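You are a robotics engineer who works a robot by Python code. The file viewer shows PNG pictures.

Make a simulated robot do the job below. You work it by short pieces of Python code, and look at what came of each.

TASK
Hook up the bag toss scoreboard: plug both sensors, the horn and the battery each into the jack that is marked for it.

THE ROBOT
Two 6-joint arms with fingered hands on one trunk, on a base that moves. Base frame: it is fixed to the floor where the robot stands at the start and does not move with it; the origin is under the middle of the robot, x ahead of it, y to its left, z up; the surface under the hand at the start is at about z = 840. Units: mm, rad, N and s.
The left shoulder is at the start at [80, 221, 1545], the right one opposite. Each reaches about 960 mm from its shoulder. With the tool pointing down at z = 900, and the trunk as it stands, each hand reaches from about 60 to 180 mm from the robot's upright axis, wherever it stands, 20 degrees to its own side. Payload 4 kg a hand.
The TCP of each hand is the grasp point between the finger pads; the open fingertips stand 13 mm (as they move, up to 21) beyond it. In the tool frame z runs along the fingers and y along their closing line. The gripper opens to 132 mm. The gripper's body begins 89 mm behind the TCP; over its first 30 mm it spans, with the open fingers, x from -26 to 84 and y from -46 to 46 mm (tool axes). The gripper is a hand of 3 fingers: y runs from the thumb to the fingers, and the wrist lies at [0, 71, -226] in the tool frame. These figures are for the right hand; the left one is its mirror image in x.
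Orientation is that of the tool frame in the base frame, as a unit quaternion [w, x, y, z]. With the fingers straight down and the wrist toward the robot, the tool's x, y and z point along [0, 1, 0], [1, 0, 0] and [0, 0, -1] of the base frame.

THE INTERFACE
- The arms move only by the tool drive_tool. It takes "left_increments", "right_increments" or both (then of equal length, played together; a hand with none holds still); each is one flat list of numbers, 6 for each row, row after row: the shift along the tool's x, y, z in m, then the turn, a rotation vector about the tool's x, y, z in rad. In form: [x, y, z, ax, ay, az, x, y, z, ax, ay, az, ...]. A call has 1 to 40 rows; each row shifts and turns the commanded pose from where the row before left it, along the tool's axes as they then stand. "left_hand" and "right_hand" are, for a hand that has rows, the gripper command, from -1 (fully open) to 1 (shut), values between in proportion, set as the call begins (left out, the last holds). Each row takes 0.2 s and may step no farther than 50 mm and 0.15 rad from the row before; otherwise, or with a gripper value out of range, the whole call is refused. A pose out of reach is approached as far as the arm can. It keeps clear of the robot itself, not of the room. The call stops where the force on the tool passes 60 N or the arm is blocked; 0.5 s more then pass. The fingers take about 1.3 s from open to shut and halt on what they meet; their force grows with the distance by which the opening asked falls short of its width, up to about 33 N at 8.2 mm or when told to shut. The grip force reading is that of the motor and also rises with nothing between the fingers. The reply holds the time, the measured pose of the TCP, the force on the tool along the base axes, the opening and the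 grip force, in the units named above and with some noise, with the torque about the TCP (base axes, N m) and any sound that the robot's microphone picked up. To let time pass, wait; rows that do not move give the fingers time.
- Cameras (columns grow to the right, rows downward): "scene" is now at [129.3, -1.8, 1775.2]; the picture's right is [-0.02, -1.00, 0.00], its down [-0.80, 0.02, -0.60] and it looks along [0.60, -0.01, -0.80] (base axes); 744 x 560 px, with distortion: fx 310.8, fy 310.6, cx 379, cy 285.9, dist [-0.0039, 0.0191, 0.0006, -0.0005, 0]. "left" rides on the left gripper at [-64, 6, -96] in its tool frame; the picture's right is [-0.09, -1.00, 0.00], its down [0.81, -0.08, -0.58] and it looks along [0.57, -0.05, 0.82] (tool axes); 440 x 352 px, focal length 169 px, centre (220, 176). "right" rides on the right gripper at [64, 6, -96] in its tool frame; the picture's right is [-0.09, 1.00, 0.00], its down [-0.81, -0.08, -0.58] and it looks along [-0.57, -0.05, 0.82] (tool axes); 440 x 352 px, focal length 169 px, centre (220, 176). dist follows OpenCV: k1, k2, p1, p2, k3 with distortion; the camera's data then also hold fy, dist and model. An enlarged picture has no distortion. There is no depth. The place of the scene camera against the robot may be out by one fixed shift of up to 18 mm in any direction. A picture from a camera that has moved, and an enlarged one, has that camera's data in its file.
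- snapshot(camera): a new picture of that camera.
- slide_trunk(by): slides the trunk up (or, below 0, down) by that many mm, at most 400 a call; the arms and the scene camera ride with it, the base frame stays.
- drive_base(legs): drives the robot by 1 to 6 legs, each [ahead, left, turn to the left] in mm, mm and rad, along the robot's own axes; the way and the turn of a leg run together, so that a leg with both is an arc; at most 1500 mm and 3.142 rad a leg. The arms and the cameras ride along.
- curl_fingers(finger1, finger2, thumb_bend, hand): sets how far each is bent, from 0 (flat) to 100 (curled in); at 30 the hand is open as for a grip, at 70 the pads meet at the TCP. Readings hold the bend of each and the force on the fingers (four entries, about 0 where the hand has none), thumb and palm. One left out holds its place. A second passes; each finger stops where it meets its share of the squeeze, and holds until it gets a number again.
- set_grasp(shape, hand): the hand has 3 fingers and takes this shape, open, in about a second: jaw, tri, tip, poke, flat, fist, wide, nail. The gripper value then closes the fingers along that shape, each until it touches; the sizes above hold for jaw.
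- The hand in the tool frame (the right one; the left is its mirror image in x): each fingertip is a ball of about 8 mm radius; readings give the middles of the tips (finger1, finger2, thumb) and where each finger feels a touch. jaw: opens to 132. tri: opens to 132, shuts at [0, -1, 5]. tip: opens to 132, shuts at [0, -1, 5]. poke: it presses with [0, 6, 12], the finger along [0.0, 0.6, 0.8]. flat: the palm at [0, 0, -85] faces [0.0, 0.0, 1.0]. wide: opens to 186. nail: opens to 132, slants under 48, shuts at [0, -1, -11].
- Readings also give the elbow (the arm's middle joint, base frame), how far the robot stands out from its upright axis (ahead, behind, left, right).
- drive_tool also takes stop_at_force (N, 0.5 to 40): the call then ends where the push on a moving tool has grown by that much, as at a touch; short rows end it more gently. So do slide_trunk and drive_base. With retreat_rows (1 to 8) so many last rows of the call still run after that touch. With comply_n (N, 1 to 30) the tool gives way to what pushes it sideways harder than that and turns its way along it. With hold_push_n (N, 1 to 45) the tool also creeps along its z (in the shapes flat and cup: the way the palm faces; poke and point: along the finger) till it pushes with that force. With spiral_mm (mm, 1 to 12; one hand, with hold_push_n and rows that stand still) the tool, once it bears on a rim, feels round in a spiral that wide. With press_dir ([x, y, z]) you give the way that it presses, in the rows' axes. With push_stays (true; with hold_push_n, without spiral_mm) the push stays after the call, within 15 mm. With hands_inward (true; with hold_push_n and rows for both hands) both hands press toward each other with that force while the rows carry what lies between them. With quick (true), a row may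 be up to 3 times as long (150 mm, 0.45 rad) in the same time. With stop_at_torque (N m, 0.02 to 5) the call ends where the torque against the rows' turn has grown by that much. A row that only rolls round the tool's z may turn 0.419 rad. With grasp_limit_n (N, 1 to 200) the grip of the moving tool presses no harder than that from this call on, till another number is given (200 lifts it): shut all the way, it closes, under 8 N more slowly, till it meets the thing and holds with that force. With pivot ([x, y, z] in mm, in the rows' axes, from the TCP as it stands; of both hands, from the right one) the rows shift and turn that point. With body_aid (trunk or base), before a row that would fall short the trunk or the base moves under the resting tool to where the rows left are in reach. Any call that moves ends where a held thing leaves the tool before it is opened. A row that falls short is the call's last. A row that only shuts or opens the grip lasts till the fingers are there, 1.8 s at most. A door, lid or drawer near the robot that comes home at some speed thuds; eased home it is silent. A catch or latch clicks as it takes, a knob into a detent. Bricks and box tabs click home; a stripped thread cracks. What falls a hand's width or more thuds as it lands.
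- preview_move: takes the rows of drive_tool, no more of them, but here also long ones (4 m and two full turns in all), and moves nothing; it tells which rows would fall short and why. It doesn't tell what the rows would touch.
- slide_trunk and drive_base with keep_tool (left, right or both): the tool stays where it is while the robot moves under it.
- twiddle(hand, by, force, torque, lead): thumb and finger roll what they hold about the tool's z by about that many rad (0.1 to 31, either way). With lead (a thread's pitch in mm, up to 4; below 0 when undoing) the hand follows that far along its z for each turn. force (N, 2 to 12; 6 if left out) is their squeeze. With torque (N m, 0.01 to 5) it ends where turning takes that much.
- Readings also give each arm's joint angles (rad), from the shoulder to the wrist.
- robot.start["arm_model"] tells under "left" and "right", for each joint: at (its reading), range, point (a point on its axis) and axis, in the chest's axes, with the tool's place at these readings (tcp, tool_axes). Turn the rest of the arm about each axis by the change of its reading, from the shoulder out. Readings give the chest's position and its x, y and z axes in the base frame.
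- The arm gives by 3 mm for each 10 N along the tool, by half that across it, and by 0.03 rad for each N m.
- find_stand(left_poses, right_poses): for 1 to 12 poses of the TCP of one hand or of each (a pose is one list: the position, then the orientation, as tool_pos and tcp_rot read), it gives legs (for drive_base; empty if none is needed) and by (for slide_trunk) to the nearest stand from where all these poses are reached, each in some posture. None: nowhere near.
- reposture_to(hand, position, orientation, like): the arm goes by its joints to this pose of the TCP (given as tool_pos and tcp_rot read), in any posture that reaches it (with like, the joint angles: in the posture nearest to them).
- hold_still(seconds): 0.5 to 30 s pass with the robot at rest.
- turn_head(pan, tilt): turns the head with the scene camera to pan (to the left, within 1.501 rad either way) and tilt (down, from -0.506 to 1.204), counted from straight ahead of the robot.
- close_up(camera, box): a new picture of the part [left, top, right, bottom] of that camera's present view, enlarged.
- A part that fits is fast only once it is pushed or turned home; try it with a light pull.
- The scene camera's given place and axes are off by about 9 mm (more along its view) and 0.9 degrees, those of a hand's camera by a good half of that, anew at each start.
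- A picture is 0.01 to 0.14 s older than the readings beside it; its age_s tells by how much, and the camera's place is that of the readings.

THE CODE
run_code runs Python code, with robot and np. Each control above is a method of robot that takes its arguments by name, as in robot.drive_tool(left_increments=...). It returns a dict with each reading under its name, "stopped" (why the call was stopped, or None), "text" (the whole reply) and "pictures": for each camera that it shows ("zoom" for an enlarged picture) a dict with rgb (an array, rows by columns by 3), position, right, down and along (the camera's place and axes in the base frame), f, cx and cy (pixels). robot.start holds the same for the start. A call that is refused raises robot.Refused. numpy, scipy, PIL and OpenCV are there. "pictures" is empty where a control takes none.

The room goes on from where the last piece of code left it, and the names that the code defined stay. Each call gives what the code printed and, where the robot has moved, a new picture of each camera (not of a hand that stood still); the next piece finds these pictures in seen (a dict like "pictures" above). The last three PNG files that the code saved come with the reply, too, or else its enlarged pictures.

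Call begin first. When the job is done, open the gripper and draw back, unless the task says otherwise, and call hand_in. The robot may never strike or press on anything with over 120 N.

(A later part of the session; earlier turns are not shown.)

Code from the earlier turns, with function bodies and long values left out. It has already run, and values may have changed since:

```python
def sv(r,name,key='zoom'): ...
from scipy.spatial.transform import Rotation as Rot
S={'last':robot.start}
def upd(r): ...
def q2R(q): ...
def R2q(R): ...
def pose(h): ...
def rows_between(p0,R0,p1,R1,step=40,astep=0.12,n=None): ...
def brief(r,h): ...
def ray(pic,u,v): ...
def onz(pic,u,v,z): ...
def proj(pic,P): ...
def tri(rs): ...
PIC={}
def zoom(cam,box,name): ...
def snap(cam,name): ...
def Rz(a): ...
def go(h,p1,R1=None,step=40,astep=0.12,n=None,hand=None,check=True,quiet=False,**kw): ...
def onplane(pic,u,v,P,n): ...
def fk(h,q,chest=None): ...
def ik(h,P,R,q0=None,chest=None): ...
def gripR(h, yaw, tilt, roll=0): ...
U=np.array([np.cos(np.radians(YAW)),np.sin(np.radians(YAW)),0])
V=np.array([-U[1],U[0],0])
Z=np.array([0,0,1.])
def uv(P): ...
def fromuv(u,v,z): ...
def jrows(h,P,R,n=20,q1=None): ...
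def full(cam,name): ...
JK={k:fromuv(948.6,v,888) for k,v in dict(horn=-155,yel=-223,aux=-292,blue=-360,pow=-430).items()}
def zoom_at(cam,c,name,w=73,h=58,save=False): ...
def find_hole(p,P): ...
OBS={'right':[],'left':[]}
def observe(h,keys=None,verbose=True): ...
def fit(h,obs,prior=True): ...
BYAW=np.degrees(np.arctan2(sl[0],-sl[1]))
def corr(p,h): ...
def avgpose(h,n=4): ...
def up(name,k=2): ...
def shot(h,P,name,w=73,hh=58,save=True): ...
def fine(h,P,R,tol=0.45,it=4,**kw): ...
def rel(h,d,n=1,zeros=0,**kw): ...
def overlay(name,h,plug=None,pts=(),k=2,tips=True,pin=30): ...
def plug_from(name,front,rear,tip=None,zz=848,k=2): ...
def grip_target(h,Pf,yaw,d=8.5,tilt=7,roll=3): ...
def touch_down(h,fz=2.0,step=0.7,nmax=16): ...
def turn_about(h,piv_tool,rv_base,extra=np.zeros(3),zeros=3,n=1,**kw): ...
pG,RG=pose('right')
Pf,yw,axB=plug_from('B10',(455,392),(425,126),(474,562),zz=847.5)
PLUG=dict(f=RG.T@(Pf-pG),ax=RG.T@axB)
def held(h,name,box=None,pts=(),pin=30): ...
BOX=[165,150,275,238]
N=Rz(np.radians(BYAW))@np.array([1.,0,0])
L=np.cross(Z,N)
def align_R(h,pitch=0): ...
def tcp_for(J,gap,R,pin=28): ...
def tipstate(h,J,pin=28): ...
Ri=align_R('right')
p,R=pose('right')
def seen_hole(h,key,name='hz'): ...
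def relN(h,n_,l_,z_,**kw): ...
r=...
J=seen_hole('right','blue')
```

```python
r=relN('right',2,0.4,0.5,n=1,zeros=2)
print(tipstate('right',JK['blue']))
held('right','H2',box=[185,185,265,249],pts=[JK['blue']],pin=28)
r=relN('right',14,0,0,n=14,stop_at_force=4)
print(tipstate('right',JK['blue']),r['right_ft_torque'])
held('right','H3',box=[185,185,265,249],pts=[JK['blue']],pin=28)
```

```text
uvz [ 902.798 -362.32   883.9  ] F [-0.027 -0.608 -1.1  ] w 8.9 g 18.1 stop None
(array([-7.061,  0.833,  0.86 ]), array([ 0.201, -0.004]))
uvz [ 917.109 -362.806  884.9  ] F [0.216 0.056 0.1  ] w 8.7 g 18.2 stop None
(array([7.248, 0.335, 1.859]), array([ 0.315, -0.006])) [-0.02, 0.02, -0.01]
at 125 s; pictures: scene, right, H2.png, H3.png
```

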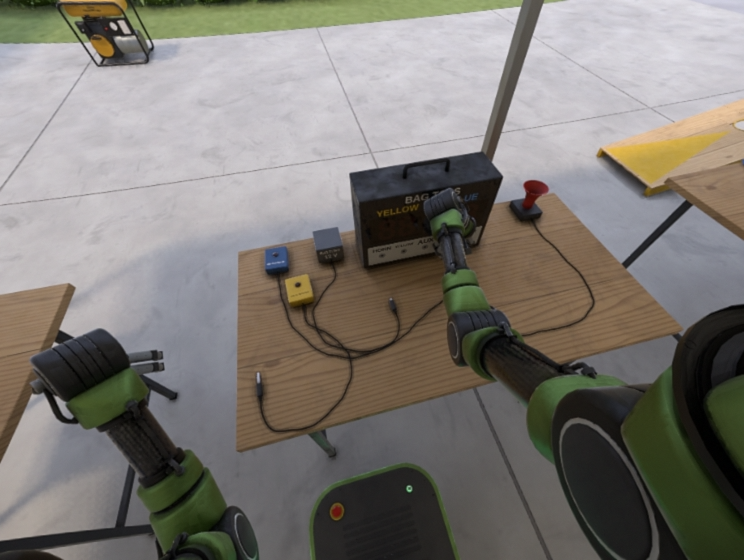

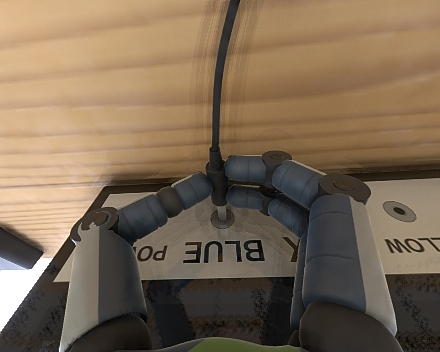

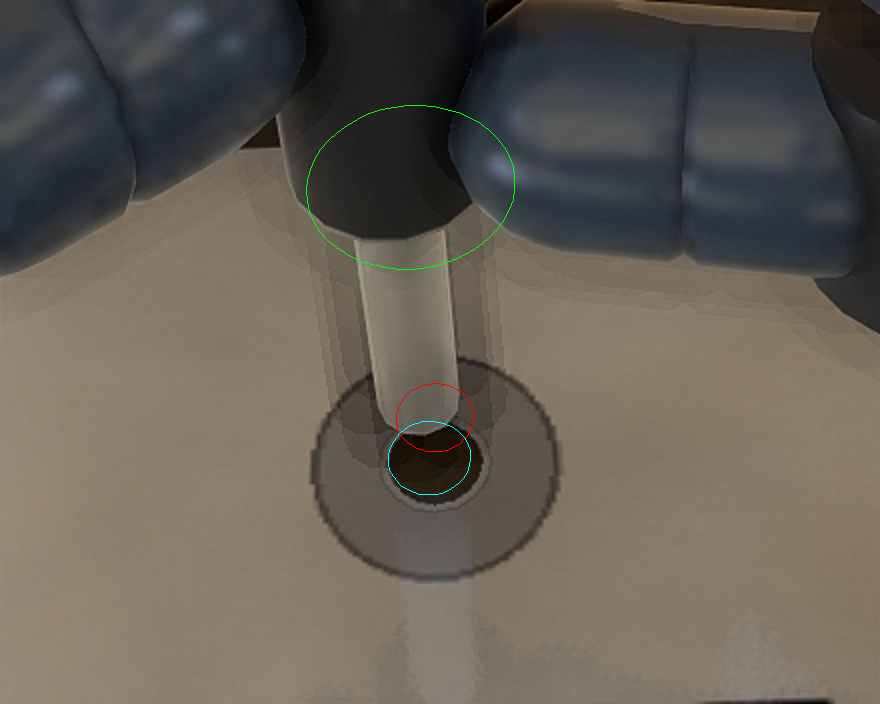

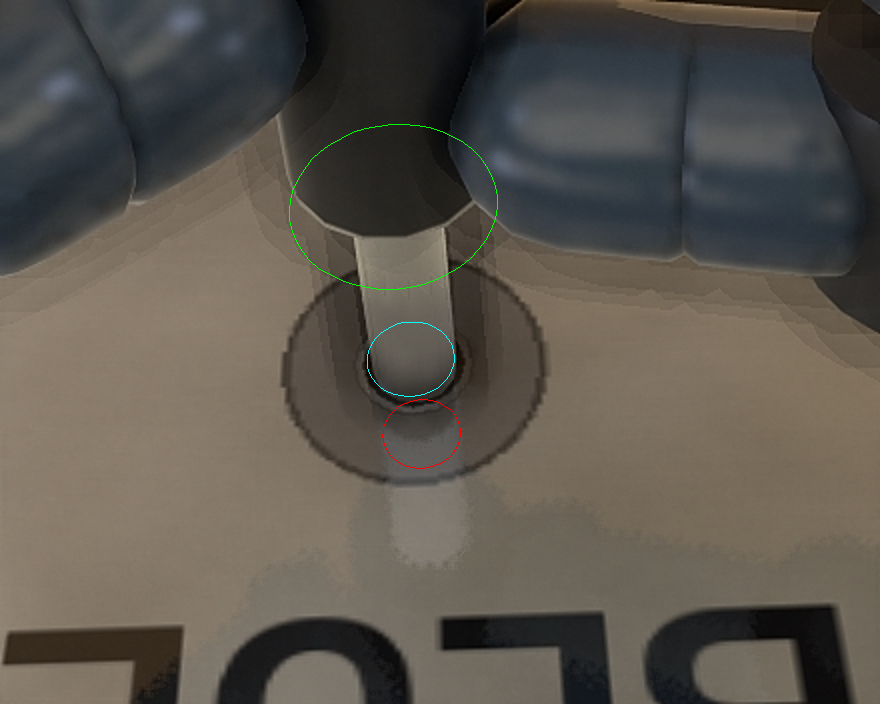

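```python
def push(h,J,nsteps,step=2.0,fmax=8,pin=28):
    for i in range(nsteps):
        p,R=pose(h);row=list(R.T@(N*step)/1000)+[0,0,0]
        r=upd(robot.drive_tool(**{h+'_increments':[float(v) for v in row+[0]*18]}))
        mf=np.array(r[h+'_mean force']);F=np.array([mf@N,mf@L,mf[2]])
        snd=[l for l in r['text'].split('\n') if 'sound' in l.lower() or 'click' in l.lower()]
        print(tipstate(h,J,pin)[0].round(1),'F',F.round(1),r[h+'_finger forces'],r[h+'_gripper_width'],r['stopped'],snd)
        if np.linalg.norm(F)>fmax or r['stopped']: break
    return r
r=push('right',JK['blue'],7,fmax=6)
held('right','H3',box=[175,170,275,250],pts=[JK['blue']],pin=28)
z=zoom('scene',[400,160,524,253],'wr')
```

```text
[10.   0.2  1.8] F [-0.2  0.4 -0.5] [7.8, 7.4, 0.0, 0.0, 14.9, 0.0] 8.7 None []
[11.9 -0.2 -0. ] F [-1.3 -0.4 -0.3] [7.8, 7.6, 0.1, 0.0, 15.1, 0.0] 8.7 None []
[13.4 -0.   0.5] F [-2.8  0.5 -0.2] [7.7, 7.8, 0.0, 0.0, 15.2, 0.1] 8.7 None []
[16.   0.2  1.1] F [-3.7  0.1 -0. ] [7.8, 7.6, 0.1, 0.0, 15.1, 0.0] 8.7 None []
[16.7 -0.3 -0.1] F [-3.1  0.5 -0.5] [7.7, 8.1, 0.0, 0.0, 14.9, 0.0] 8.7 None []
[18.5 -0.6  0.4] F [-3.5  0.7 -0.5] [7.6, 8.3, 0.0, 0.0, 15.0, 0.0] 8.7 None []
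[19.8  0.4  0.2] F [-6.   0.8  0.2] [7.9, 7.8, 0.1, 0.1, 15.0, 0.1] 8.7 None []
at 131 s; pictures: scene, right, H3.png, wr.png
```

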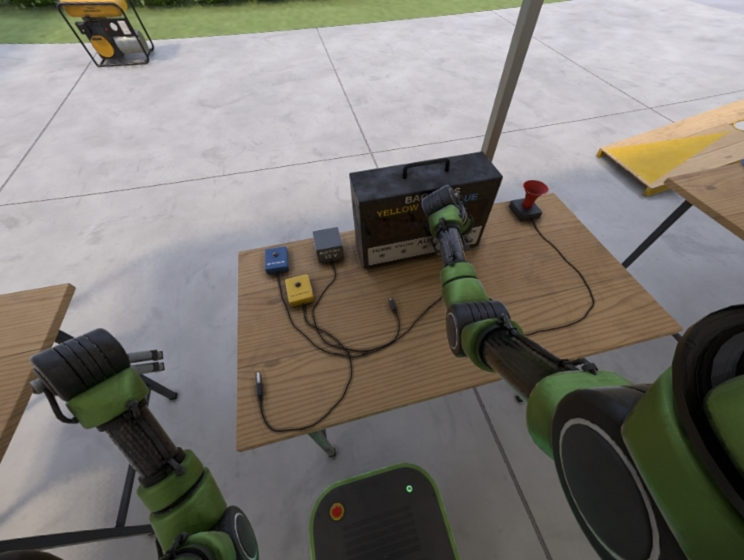

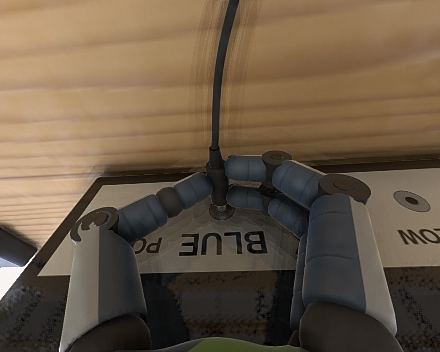

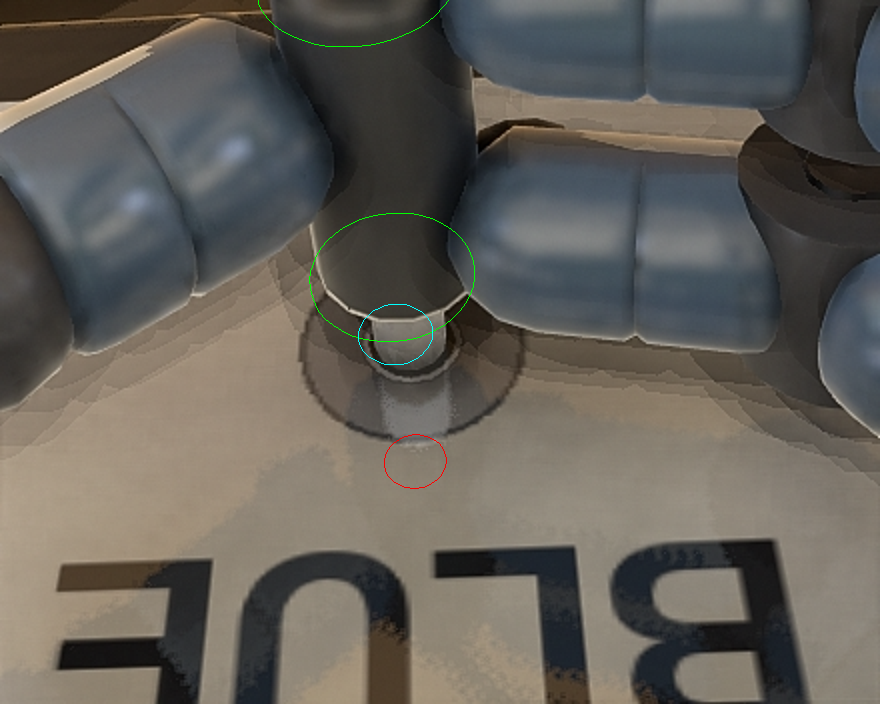

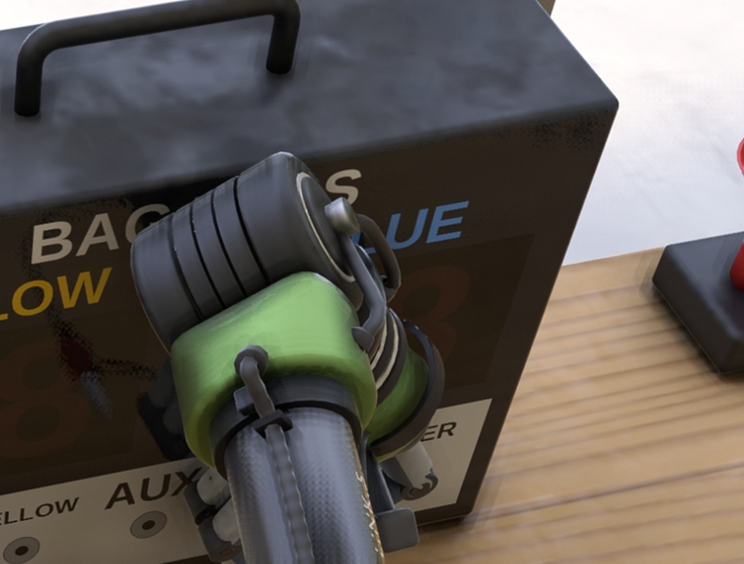

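```python
r=push('right',JK['blue'],10,step=1.3,fmax=14)
print(r.get('right_touch'))
held('right','H3',box=[175,170,275,250],pts=[JK['blue']],pin=28)
```

```text
[20.1  0.1  0.6] F [-7.8  1.2  0. ] [7.9, 8.5, 0.0, 0.0, 15.0, 0.0] 8.6 None []
[20.5  0.3  0.5] F [-9.   1.1  0.6] [8.0, 7.9, 0.0, 0.0, 15.3, 0.0] 8.6 None []
[20.7 -0.1  1.1] F [-10.8   1.1   0.1] [8.2, 8.0, 0.0, 0.0, 15.4, 0.0] 8.6 None []
[24.7  0.3 -1. ] F [-9.6  1.   0.6] [8.0, 8.2, 0.1, 0.0, 15.3, 0.0] 8.6 None []
[25.3  0.4 -0.6] F [-9.4  0.8  1.2] [8.0, 8.2, 0.0, 0.0, 15.4, 0.0] 8.6 None []
[26.4 -0.7  0.1] F [-9.7  0.7  1.2] [8.0, 8.2, 0.1, 0.0, 15.7, 0.1] 8.6 None []
[29.7  1.5  0.2] F [-9.4  0.9  1.1] [8.1, 8.3, 0.0, 0.0, 15.6, 0.0] 8.6 None []
[29.4  0.4  0.1] F [-8.9  0.9  0.9] [8.1, 8.3, 0.0, 0.0, 15.6, 0.0] 8.6 None []
[29.8  0.5  0.1] F [-9.   0.8  0.6] [8.0, 8.1, 0.0, 0.1, 15.8, 0.1] 8.6 None []
[30.3  0.   0.1] F [-9.2  0.8  1.2] [8.1, 8.5, 0.0, 0.0, 15.5, 0.0] 8.6 None []
[[10.9, 6.0, -11.7], [-12.9, 5.8, -8.0], [-0.3, -6.5, -10.7]]
at 140 s; pictures: scene, right, H3.png
```

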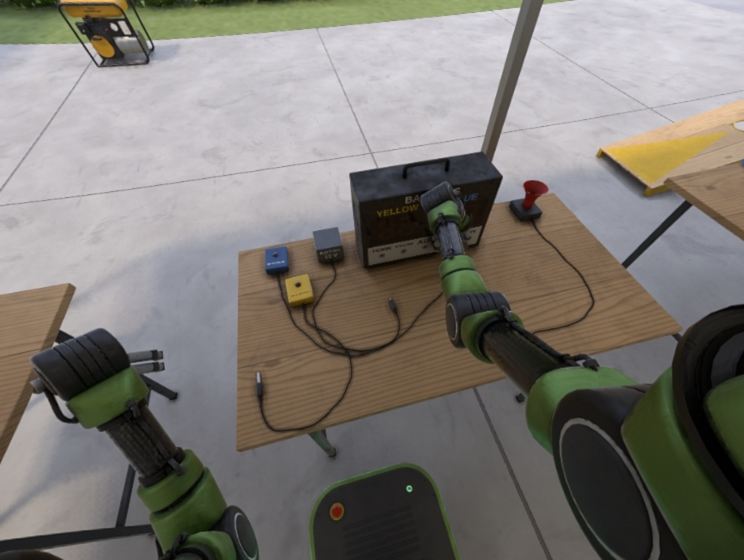

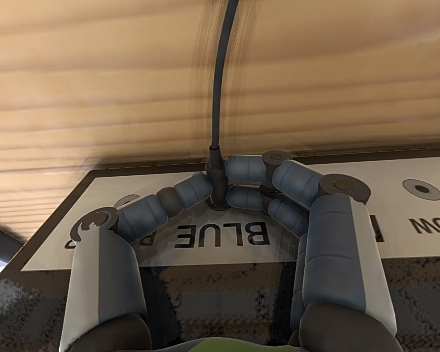

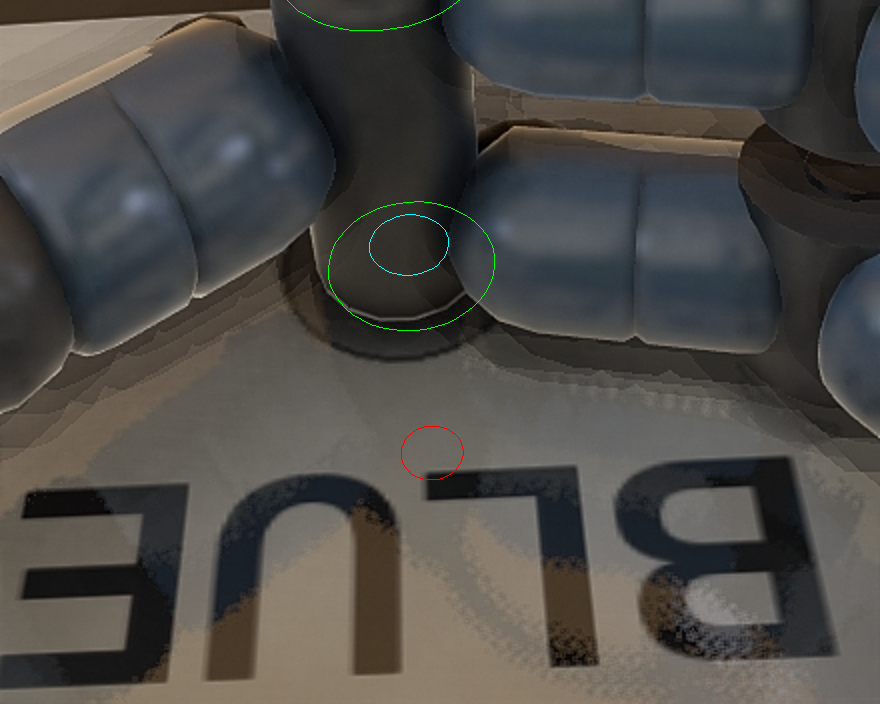

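```python
r=push('right',JK['blue'],5,step=1.0,fmax=13.5)
print(r.get('right_touch'));print(r['text'][-500:])
held('right','H3',box=[175,170,275,250],pts=[JK['blue']],pin=28)
a2=zoom('scene',[340,140,520,275],'bd')
```

```text
[31.6  0.7  1. ] F [-11.2   0.7   1.2] [8.2, 10.3, 0.0, 0.0, 15.6, 0.1] 8.6 None []
[31.7  0.7  0.9] F [-12.9   1.2   1.7] [8.2, 10.8, 0.0, 0.0, 15.6, 0.0] 8.6 None []
[31.8  0.8  0.9] F [-15.2   0.1   0.8] [8.3, 11.2, 0.0, 0.0, 15.9, 0.0] 8.6 None []
[[11.6, 5.4, -11.3], [-14.1, 7.6, -8.1], [-0.2, -6.7, -11.3]]
.3], [-14.1, 7.6, -8.1], [-0.2, -6.7, -11.3]]
right_joint angles: [0.166, 0.705, 0.0, 0.96, -0.672, -1.433, -1.696]
right_elbow: [608.4, -109.6, 1114.6]
right joints allow a turn about the tool's z of: [0.698, -1.047]
trunk travel left (down, up): [-627.0, 213.0]
robot x, y, heading: [214.8, 74.7, 0.214]
stands out: [742.0, 290.0, 469.0, 465.0]
chest position: [214.4, 76.5, 1375.0]
chest axes: [[0.9779, 0.209, -0.0006], [-0.209, 0.9779, 0.0], [0.0005, 0.0001, 1.0]]
head pan, tilt: [-0.25, 0.949]
at 143 s; pictures: scene, H3.png, bd.png
```

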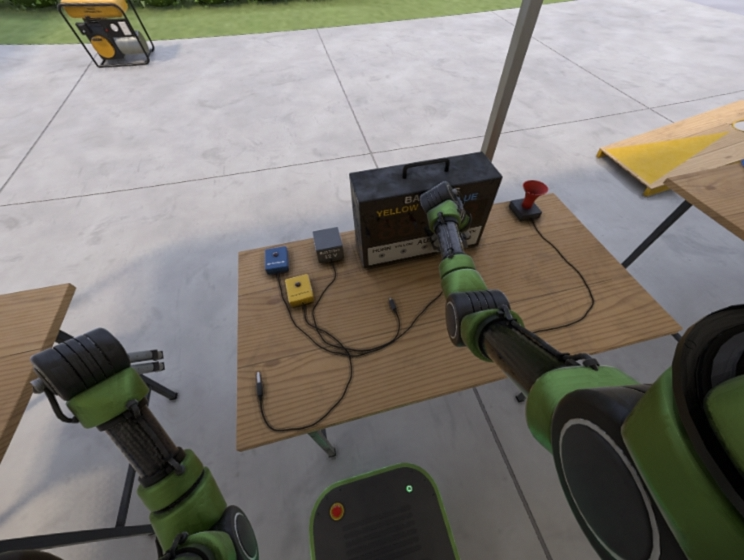

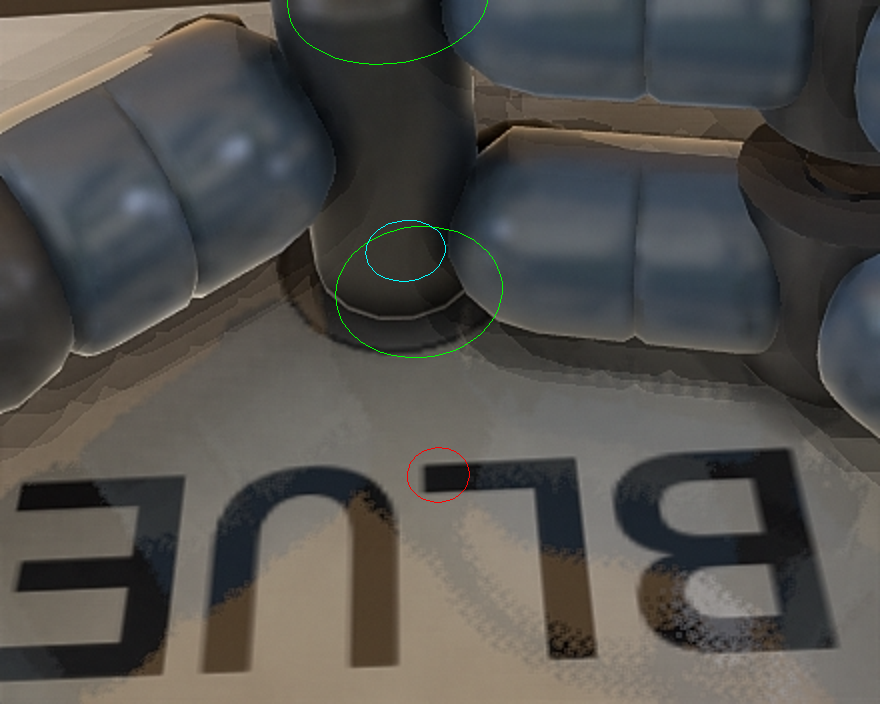

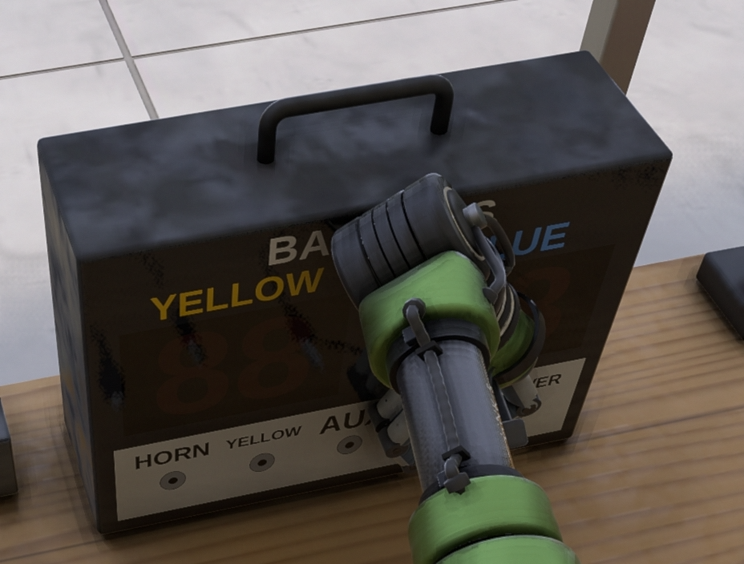

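```python
r=relN('right',-3,0,0,n=2,zeros=2)
r=relN('right',0,0,0,n=1,zeros=4,hand=0.5)
r=relN('right',-12,0,30,n=4)
go('right',JK['blue']-N*38-L*60+Z*25,gripR('right',BYAW+35,12,0),hand=0.3)
z=shot('right',JK['blue']-N*8,'V1',73,58);up('V1')
```

```text
uvz [ 941.462 -361.746  884.3  ] F [-8.653 -0.308 -0.2  ] w 8.6 g 17.9 stop None
uvz [ 941.071 -361.663  884.4  ] F [-0.35   0.279  0.3  ] w 32.5 g 0.0 stop None
uvz [ 932.767 -362.249  911.5  ] F [ 0.741 -0.362  0.8  ] w 32.6 g 0.1 stop None
right t 150.2 pos [987.5, -225.2, 919.1] q [0.097, -0.398, 0.911, 0.039] F [-1.6, -0.1, -0.9] w 45.8 g 0.1 stop None
at 150 s; pictures: scene, right, V1.png
```

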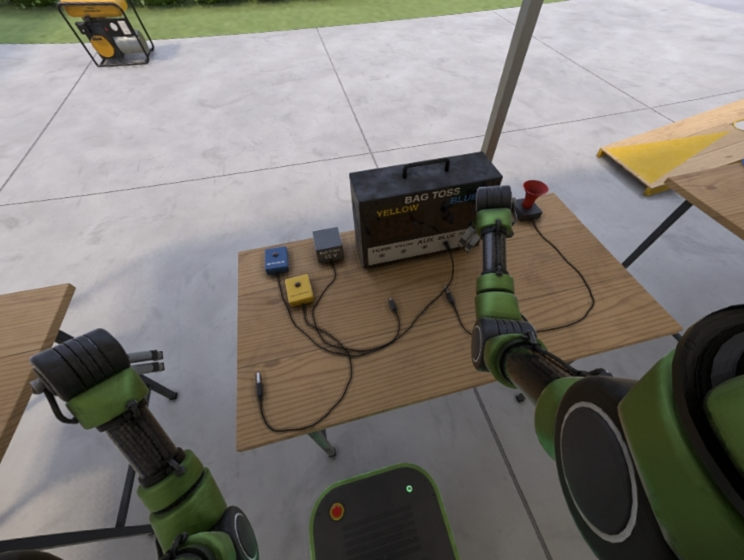

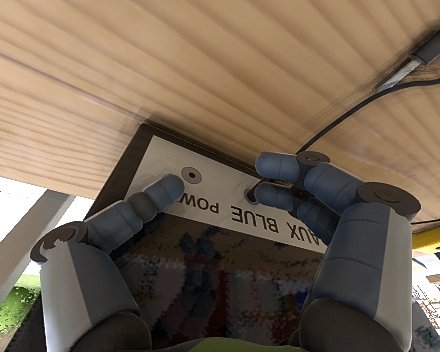

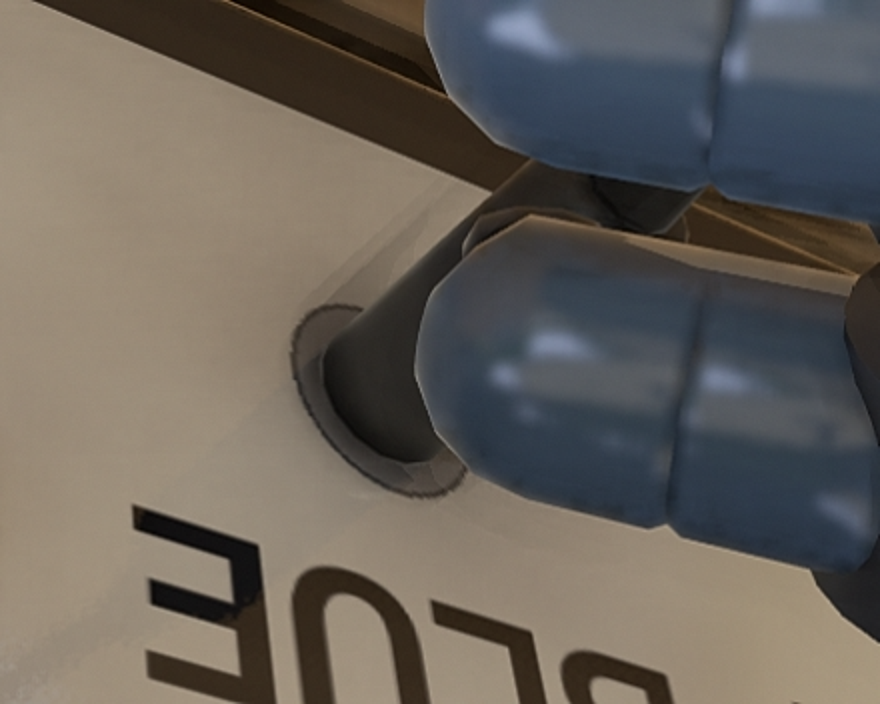

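```python
print(S['last']['right_finger forces'],S['last'].get('right_touch'))
r=relN('right',-40,0,10,n=3)
go('right',fromuv(790,-318,885),gripR('right',12,7,0),hand=0.55,step=25)
PC=fromuv(785,-316,847.5)
z=shot('right',PC,'C1',150,120);up('C1')
observe('right')
for b in OBS['right'][-3:]:
    q=corr(dict(position=b['pos'],right=b['R'][:,0],down=b['R'][:,1],along=b['R'][:,2],f=1,cx=0,cy=0),'right');o,d=ray(q,b['x'],b['y']);P=o+d*((892.2-o[2])/d[2])
    print(b['k'],uv(P-JK[b['k']]))
```

```text
[0.0, 0.1, 0.1, 0.1, 2.4, 0.0] [None, None, [-8.1, -71.6, -53.7]]
uvz [ 881.067 -424.153  930.2  ] F [0.285 0.86  0.4  ] w 46.2 g 0.1 stop None
right t 152.9 pos [838.3, -147.6, 883.9] q [0.058, -0.104, 0.993, 0.006] F [-0.2, -0.2, -0.2] w 29.6 g 0.2 stop None
[('yel', np.float64(8.1), 30.1, 40.1), ('aux', np.float64(5.0), 32.6, 36.7), ('pow', np.float64(7.1), 23.7, 33.9)]
yel [-4.058 -1.722 -0.037]
aux [-4.247 -0.402 -0.037]
pow [-4.858  2.079 -0.037]
at 153 s; pictures: scene, right, C1.png
```

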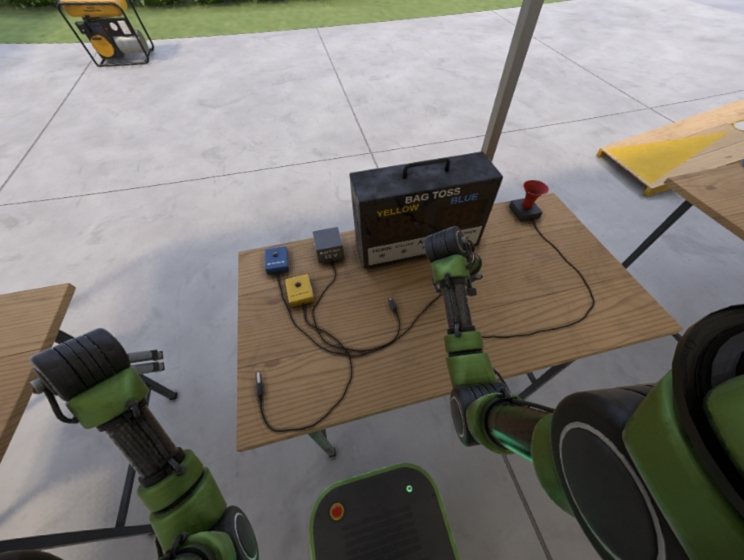

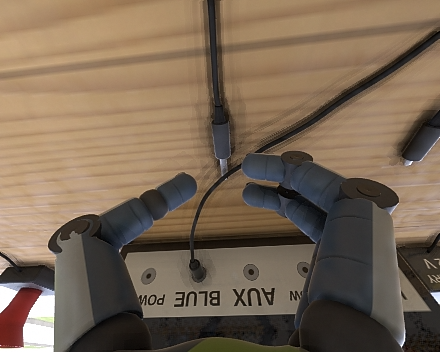

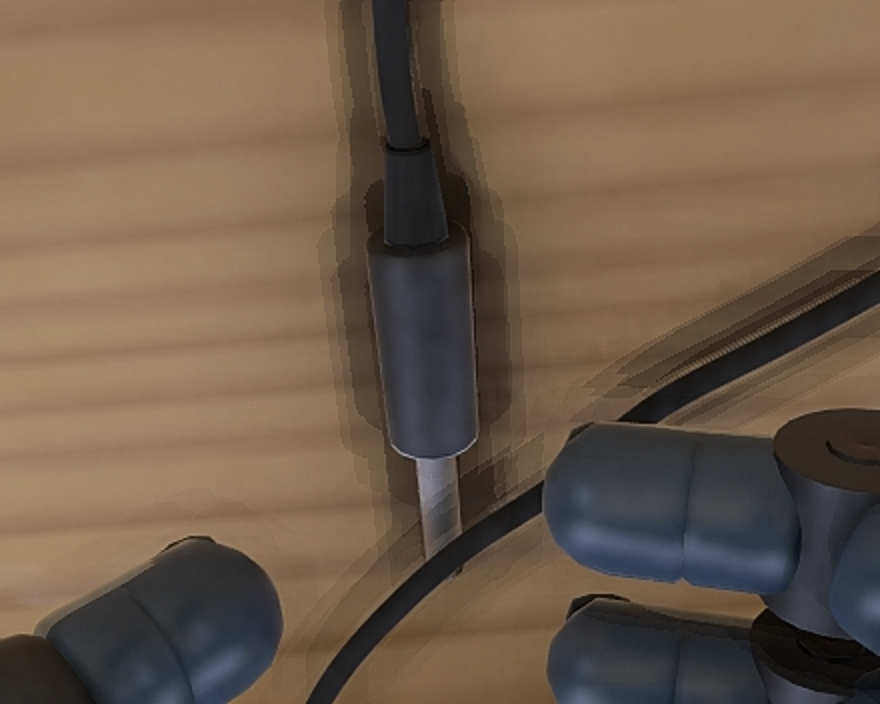

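```python
Pf,yw,axC=plug_from('C1',(435,438),(418,243),None,zz=847.5)
z=PIC['C1']
for (u_,v_) in [(879,281),(760,345),(670,398),(540,497),(450,555)]:
    print([ (uv(onz(z,u_/2,v_/2,zz))-uv(Pf)).round(1)[:2] for zz in (842,850)])
p=corr(seen['right'],'right')
for (u_,v_) in [(440,28),(400,66),(340,103),(300,126)]: print((uv(onz(p,u_,v_,842))-uv(Pf)).round(1))
```

```text
front [ 800.072 -318.08   847.5  ] len 31.440444415932316 yaw 11.651218425245332 total 31.440444415932316
[array([-17.6,  65.3]), array([-21.8,  61.6])]
[array([-8.7, 49.7]), array([-13.5,  47. ])]
[array([-0.6, 36.9]), array([-5.8, 35. ])]
[array([17.1, 16.5]), array([10.8, 15.8])]
[array([28.7,  0.5]), array([21.7,  0.7])]
[-75.3 134.8  -5.5]
[-57.2 122.8  -5.5]
[-36.2  91.9  -5.5]
[-20.1  65.7  -5.5]
at 153 s; pictures: none, as the robot has not moved
```

```python
Pg,Rg=grip_target('right',Pf,yw,d=9.5,tilt=7,roll=-0.3);Pg[2]=839.5;print(uv(Pg))
r=go('right',Pg+Z*14,Rg,hand=0.6,step=15)
r=go('right',Pg+Z*4,Rg,step=5)
r=touch_down('right',2.0)
z=shot('right',Pf-U*5,'C2',110,88);overlay('C2','right',(Pf,axC),pin=28)
print(r['right_fingertips'],pose('right')[1][2])
```

```text
[ 780.321 -317.618  839.5  ]
right t 153.9 pos [829.9, -146.7, 855.7] q [0.061, -0.104, 0.993, 0.005] F [0.0, -0.5, 0.3] w 25.6 g 0.0 stop None
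right t 155.1 pos [827.6, -149.1, 841.4] q [0.06, -0.1, 0.993, 0.005] F [-1.0, -0.9, 0.5] w 25.6 g 0.1 stop None
touch 4 [ 777.91  -319.314  839.6  ] [0.18, 0.52, 2.13] [0.0, 0.0, 0.1, 0.0, 1.8, 0.1] [None, None, [5.6, -20.0, -1.0]] None
[[12.5, 20.7, -11.1], [-13.1, 21.5, -10.2], [0.3, -21.9, -11.7]] [-0.12  -0.004 -0.993]
at 160 s; pictures: scene, right, C2.png
```

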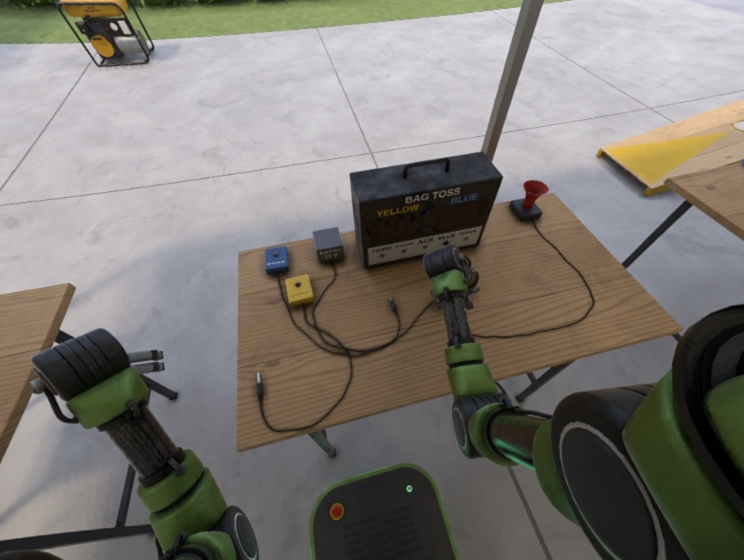

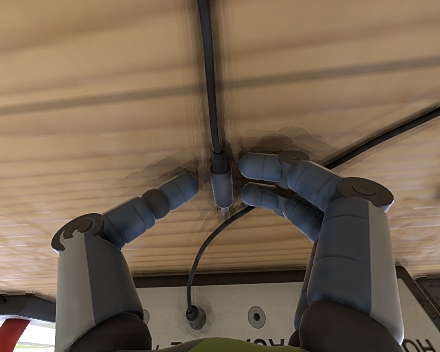

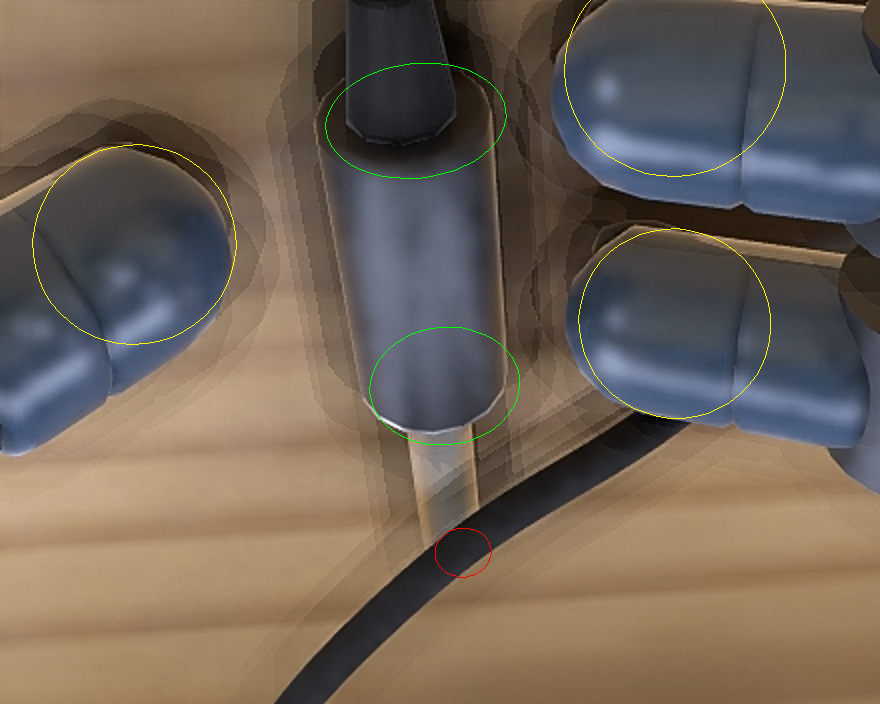

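```python
def camtool(h):
    ts=[];Rs=[]
    for k,z in PIC.items():
        if 'tp' in z and z.get('h','right')==h:
            ts.append(z['tR'].T@(z['position']-z['tp']));Rs.append(z['tR'].T@np.column_stack([z['right'],z['down'],z['along']]))
    print(len(ts),np.mean(ts,0),np.std(ts,0));return np.mean(ts,0),Rot.from_matrix(np.array(Rs)).mean().as_matrix()
CT={'right':camtool('right')}
def intool(z,h='right'):
    q=dict(z);q['position']=CT[h][0];q['right'],q['down'],q['along']=CT[h][1].T;return q
def plug_in_tool(name,front,rear,tip=None,h='right',k=2,zc=-9.3,tilt=7):
    z=intool(PIC[name],h);s=1 if h=='right' else -1
    nn=np.array([s*np.sin(np.radians(tilt)),0,np.cos(np.radians(tilt))]);P0=np.array([0,0,zc])
    a,b=[onplane(z,u/k,v/k,P0,nn) for u,v in (front,rear)]
    d=(a if tip is None else onplane(z,tip[0]/k,tip[1]/k,P0,nn))-b;ax=d/np.linalg.norm(d)
    f=(a+b)/2+16*ax;print('f',f,'ax',ax,'len',np.linalg.norm(a-b),np.linalg.norm(d));return dict(f=f,ax=ax)
plug_in_tool('B10',(455,392),(425,126),(474,562))
plug_in_tool('C2',(436,384),(405,120),zc=-8.3)
```

```text
16 [ 64.834   5.69  -98.457] [0.666 0.832 0.844]
f [-20.777  -1.783  -6.749] ax [-0.992 -0.013  0.122] len 31.428688164646953 59.13016391201814
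f [-22.932   0.736  -5.484] ax [-0.993  0.004  0.122] len 32.024760423563485 32.024760423563485
at 160 s; pictures: none, as the robot has not moved
```

```python
r=rel('right',U*1.0+V*1.8+Z*1.0,n=1,zeros=2)
r=touch_down('right',2.0)
z=shot('right',Pf-U*5,'C2',110,88);overlay('C2','right',(Pf,axC),pin=28)
def close_on(h,force=18):
    r=rel(h,[0,0,0],n=1,zeros=5,hand=1.0,grasp_limit_n=5,hold_push_n=3)
    print(r[h+'_finger forces'],r[h+'_fingertips'],r.get(h+'_touch'))
    r=rel(h,[0,0,0],n=1,zeros=5,hand=1.0,grasp_limit_n=force)
    print(r[h+'_finger forces'],r[h+'_fingertips'],r.get(h+'_touch'));return r
r=close_on('right')
def held(h,name,box=None,pts=(),pin=28,draw=True):
    snap(h,'cur');z=corr(zoom(h,box or BOX,name),h)
    Rc=np.column_stack([z['right'],z['down'],z['along']]);tR=Rc@CT[h][1].T;z['tR']=tR;z['tp']=z['position']-tR@CT[h][0];z['h']=h;PIC[name]=z
    overlay(name,h,(z['tp']+z['tR']@PLUG['f'],z['tR']@PLUG['ax']) if draw else None,pts=pts,tips=False,pin=pin);return z
z=held('right','C3',draw=False);print(uv(z['tp']),z['tR'][2])
```

```text
uvz [ 781.204 -317.765  839.   ] F [1.319 0.435 0.9  ] w 26.1 g 0.0 stop None
touch 1 [ 780.946 -318.017  838.5  ] [0.34, 0.37, 2.04] [1.0, 0.0, 0.0, 0.0, 1.4, 0.0] [[16.3, 15.8, -4.0], None, [5.4, -20.1, 0.1]] None
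uvz [ 781.356 -316.571  840.2  ] F [ 0.61  -1.459  0.9  ] w 10.1 g 4.9 stop None
[2.7, 2.4, 0.0, 0.1, 6.3, 0.0] [[11.8, 13.4, -10.6], [-12.2, 11.9, -10.7], [0.8, -14.3, -12.1]] [[11.0, 6.5, -10.8], [-11.9, 6.3, -8.4], [0.3, -7.9, -7.4]]
uvz [ 781.279 -316.452  839.7  ] F [ 0.468 -0.202  0.3  ] w 9.5 g 18.1 stop None
[8.3, 7.9, 0.0, 0.1, 15.3, 0.0] [[11.8, 13.4, -10.6], [-12.2, 11.9, -10.7], [0.4, -11.2, -12.7]] [[11.7, 6.6, -11.9], [-11.7, 6.8, -10.0], [-0.6, -6.2, -11.6]]
[ 780.439 -316.762  838.46 ] [-0.121 -0.003 -0.993]
at 166 s; pictures: scene, right, C2.png, C3.png
```

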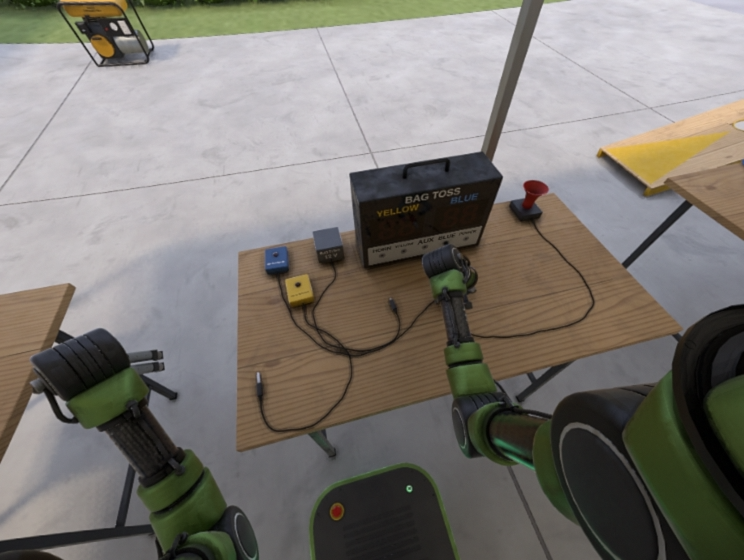

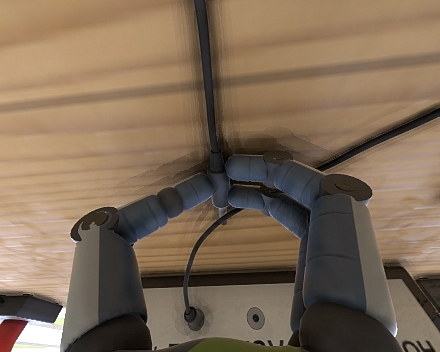

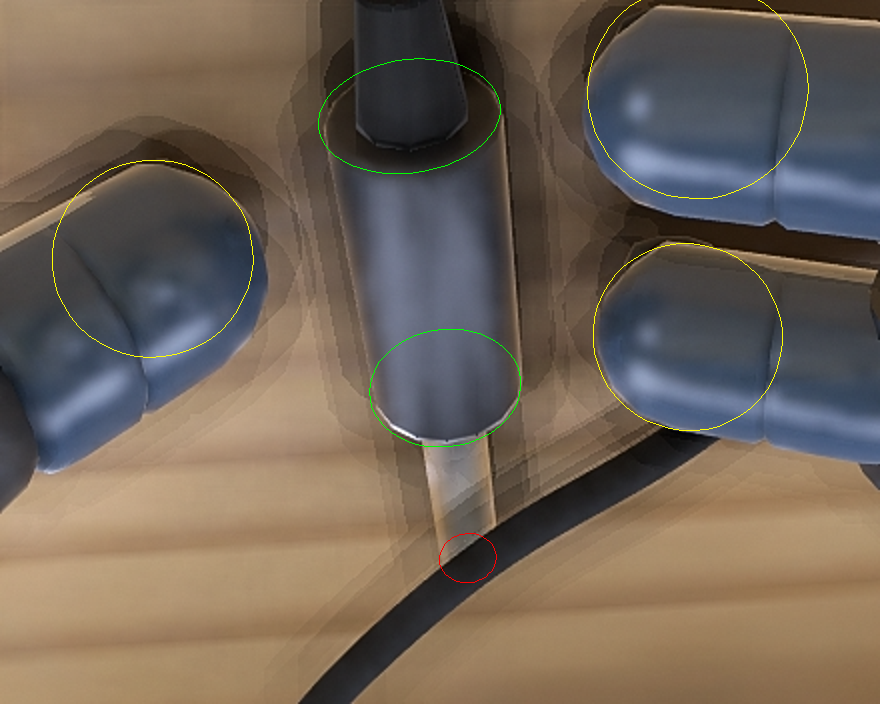

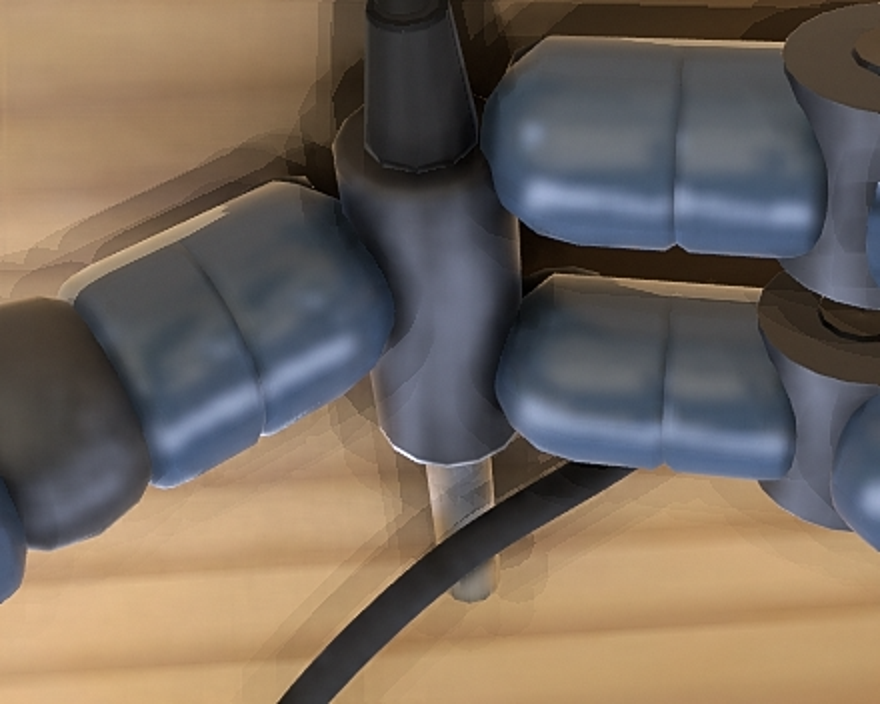

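```python
PLUG_B=plug_in_tool('H0',(446,408),(417,143),(467,577))
PLUG=plug_in_tool('C3',(450,415),(421,152),(471,584))
r=rel('right',Z*2-U*3,n=1)
r=rel('right',Z*3-U*27-V*8,n=5)
r=rel('right',Z*60,n=7,zeros=1)
print(r['right_finger forces'],r.get('right_touch'))
z=held('right','C4')
```

```text
f [-20.822  -1.8    -6.743] ax [-0.992 -0.011  0.122] len 31.32344073075384 58.85568644119376
f [-21.785  -1.521  -6.625] ax [-0.993 -0.009  0.122] len 31.437291489285 59.290435949076965
uvz [ 777.452 -316.661  839.   ] F [ 0.37  -0.181 -0.5  ] w 9.5 g 18.1 stop None
uvz [ 751.756 -325.001  844.   ] F [-0.454 -0.21  -0.4  ] w 9.5 g 18.0 stop None
uvz [ 749.39  -326.032  902.   ] F [ 0.273 -0.16  -0.2  ] w 9.5 g 18.1 stop None
[8.1, 7.7, 0.0, 0.0, 14.9, 0.1] [[12.3, 6.5, -11.4], [-12.3, 6.1, -10.1], [0.0, -7.1, -10.5]]
at 170 s; pictures: scene, right, C4.png
```

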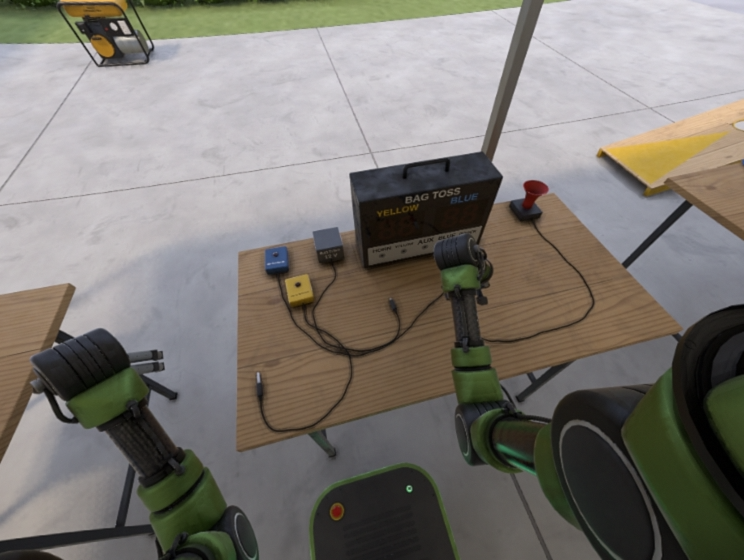

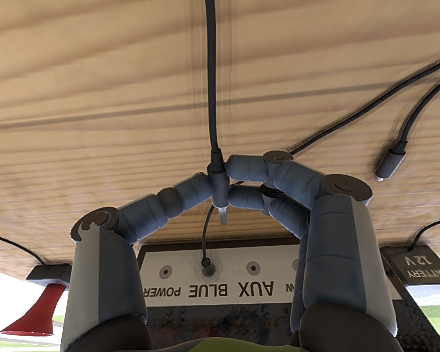

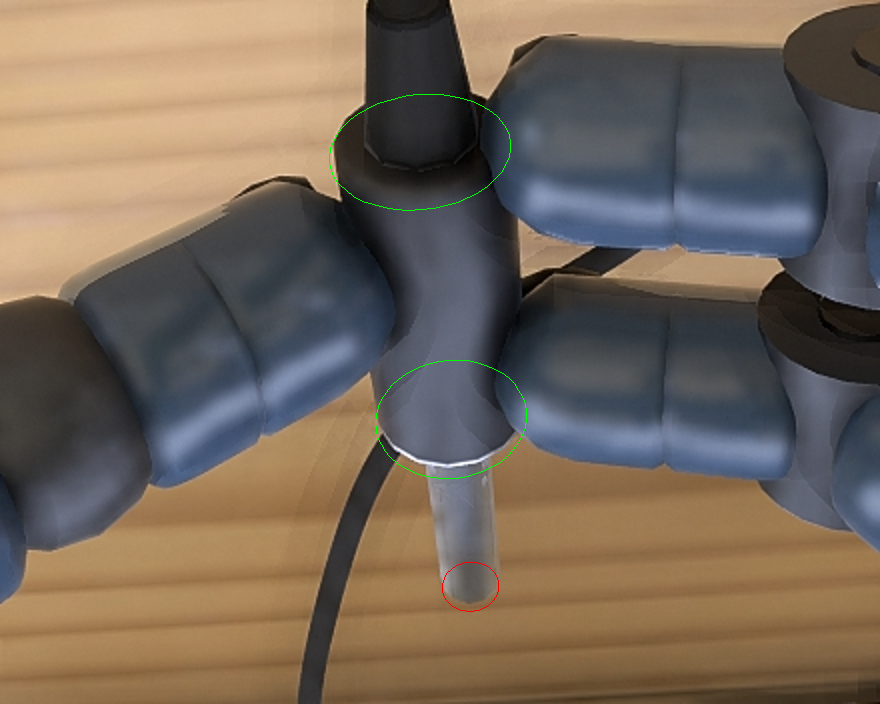

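```python
def campose(z,h):
    Rc=np.column_stack([z['right'],z['down'],z['along']]);tR=Rc@CT[h][1].T;return z['position']-tR@CT[h][0],tR
def rel_hole(z,h,key,uvpx,plug,pin=28):
    P=onplane(z,uvpx[0],uvpx[1],JK[key],N);tp,tR=campose(z,h);t=tp+tR@(plug['f']+pin*plug['ax'])-P
    return np.array([t@N,t@L,t[2]])
print('B ref',rel_hole(PIC['H2'],'right','blue',(435/2,463/2),PLUG_B))
def look_hole(h,key,pin=28):
    p=corr(snap(h,'cur'),h);z=corr(zoom_at(h,proj(p,JK[key]),'hz'),h);b=find_hole(z,JK[key])
    if b is None: print('no hole');return None
    e=rel_hole(z,h,key,b[1:3],PLUG,pin);dz=(JK[key]-z['position'])@z['along'];print('tip-hole',e.round(2),'dia',round(b[4]*dz/z['f'],2));return e
Ri=align_R('right')
go('right',fromuv(835,-285,912),Ri,step=12)
go('right',fromuv(875,-200,905),Ri,step=12)
go('right',tcp_for(JK['horn'],22,Ri),Ri,step=10)
e=look_hole('right','horn')
z=held('right','C5',box=[165,170,275,258],pts=[JK['horn']])
```

```text
B ref [-7.407 -0.602  0.275]
right t 171.9 pos [875.9, -102.4, 911.3] q [0.062, -0.113, 0.992, 0.004] F [0.1, 0.0, -0.1] w 9.5 g 17.5 stop None
right t 174.0 pos [897.8, -14.3, 906.3] q [0.062, -0.113, 0.992, 0.004] F [-0.3, 0.2, 0.0] w 9.5 g 18.1 stop None
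right t 176.2 pos [900.1, 33.7, 882.5] q [0.059, -0.113, 0.992, 0.008] F [0.4, 0.2, 0.4] w 9.5 g 17.8 stop None
tip-hole [-21.23  -1.04  -1.26] dia 7.37
at 176 s; pictures: scene, right, C5.png
```

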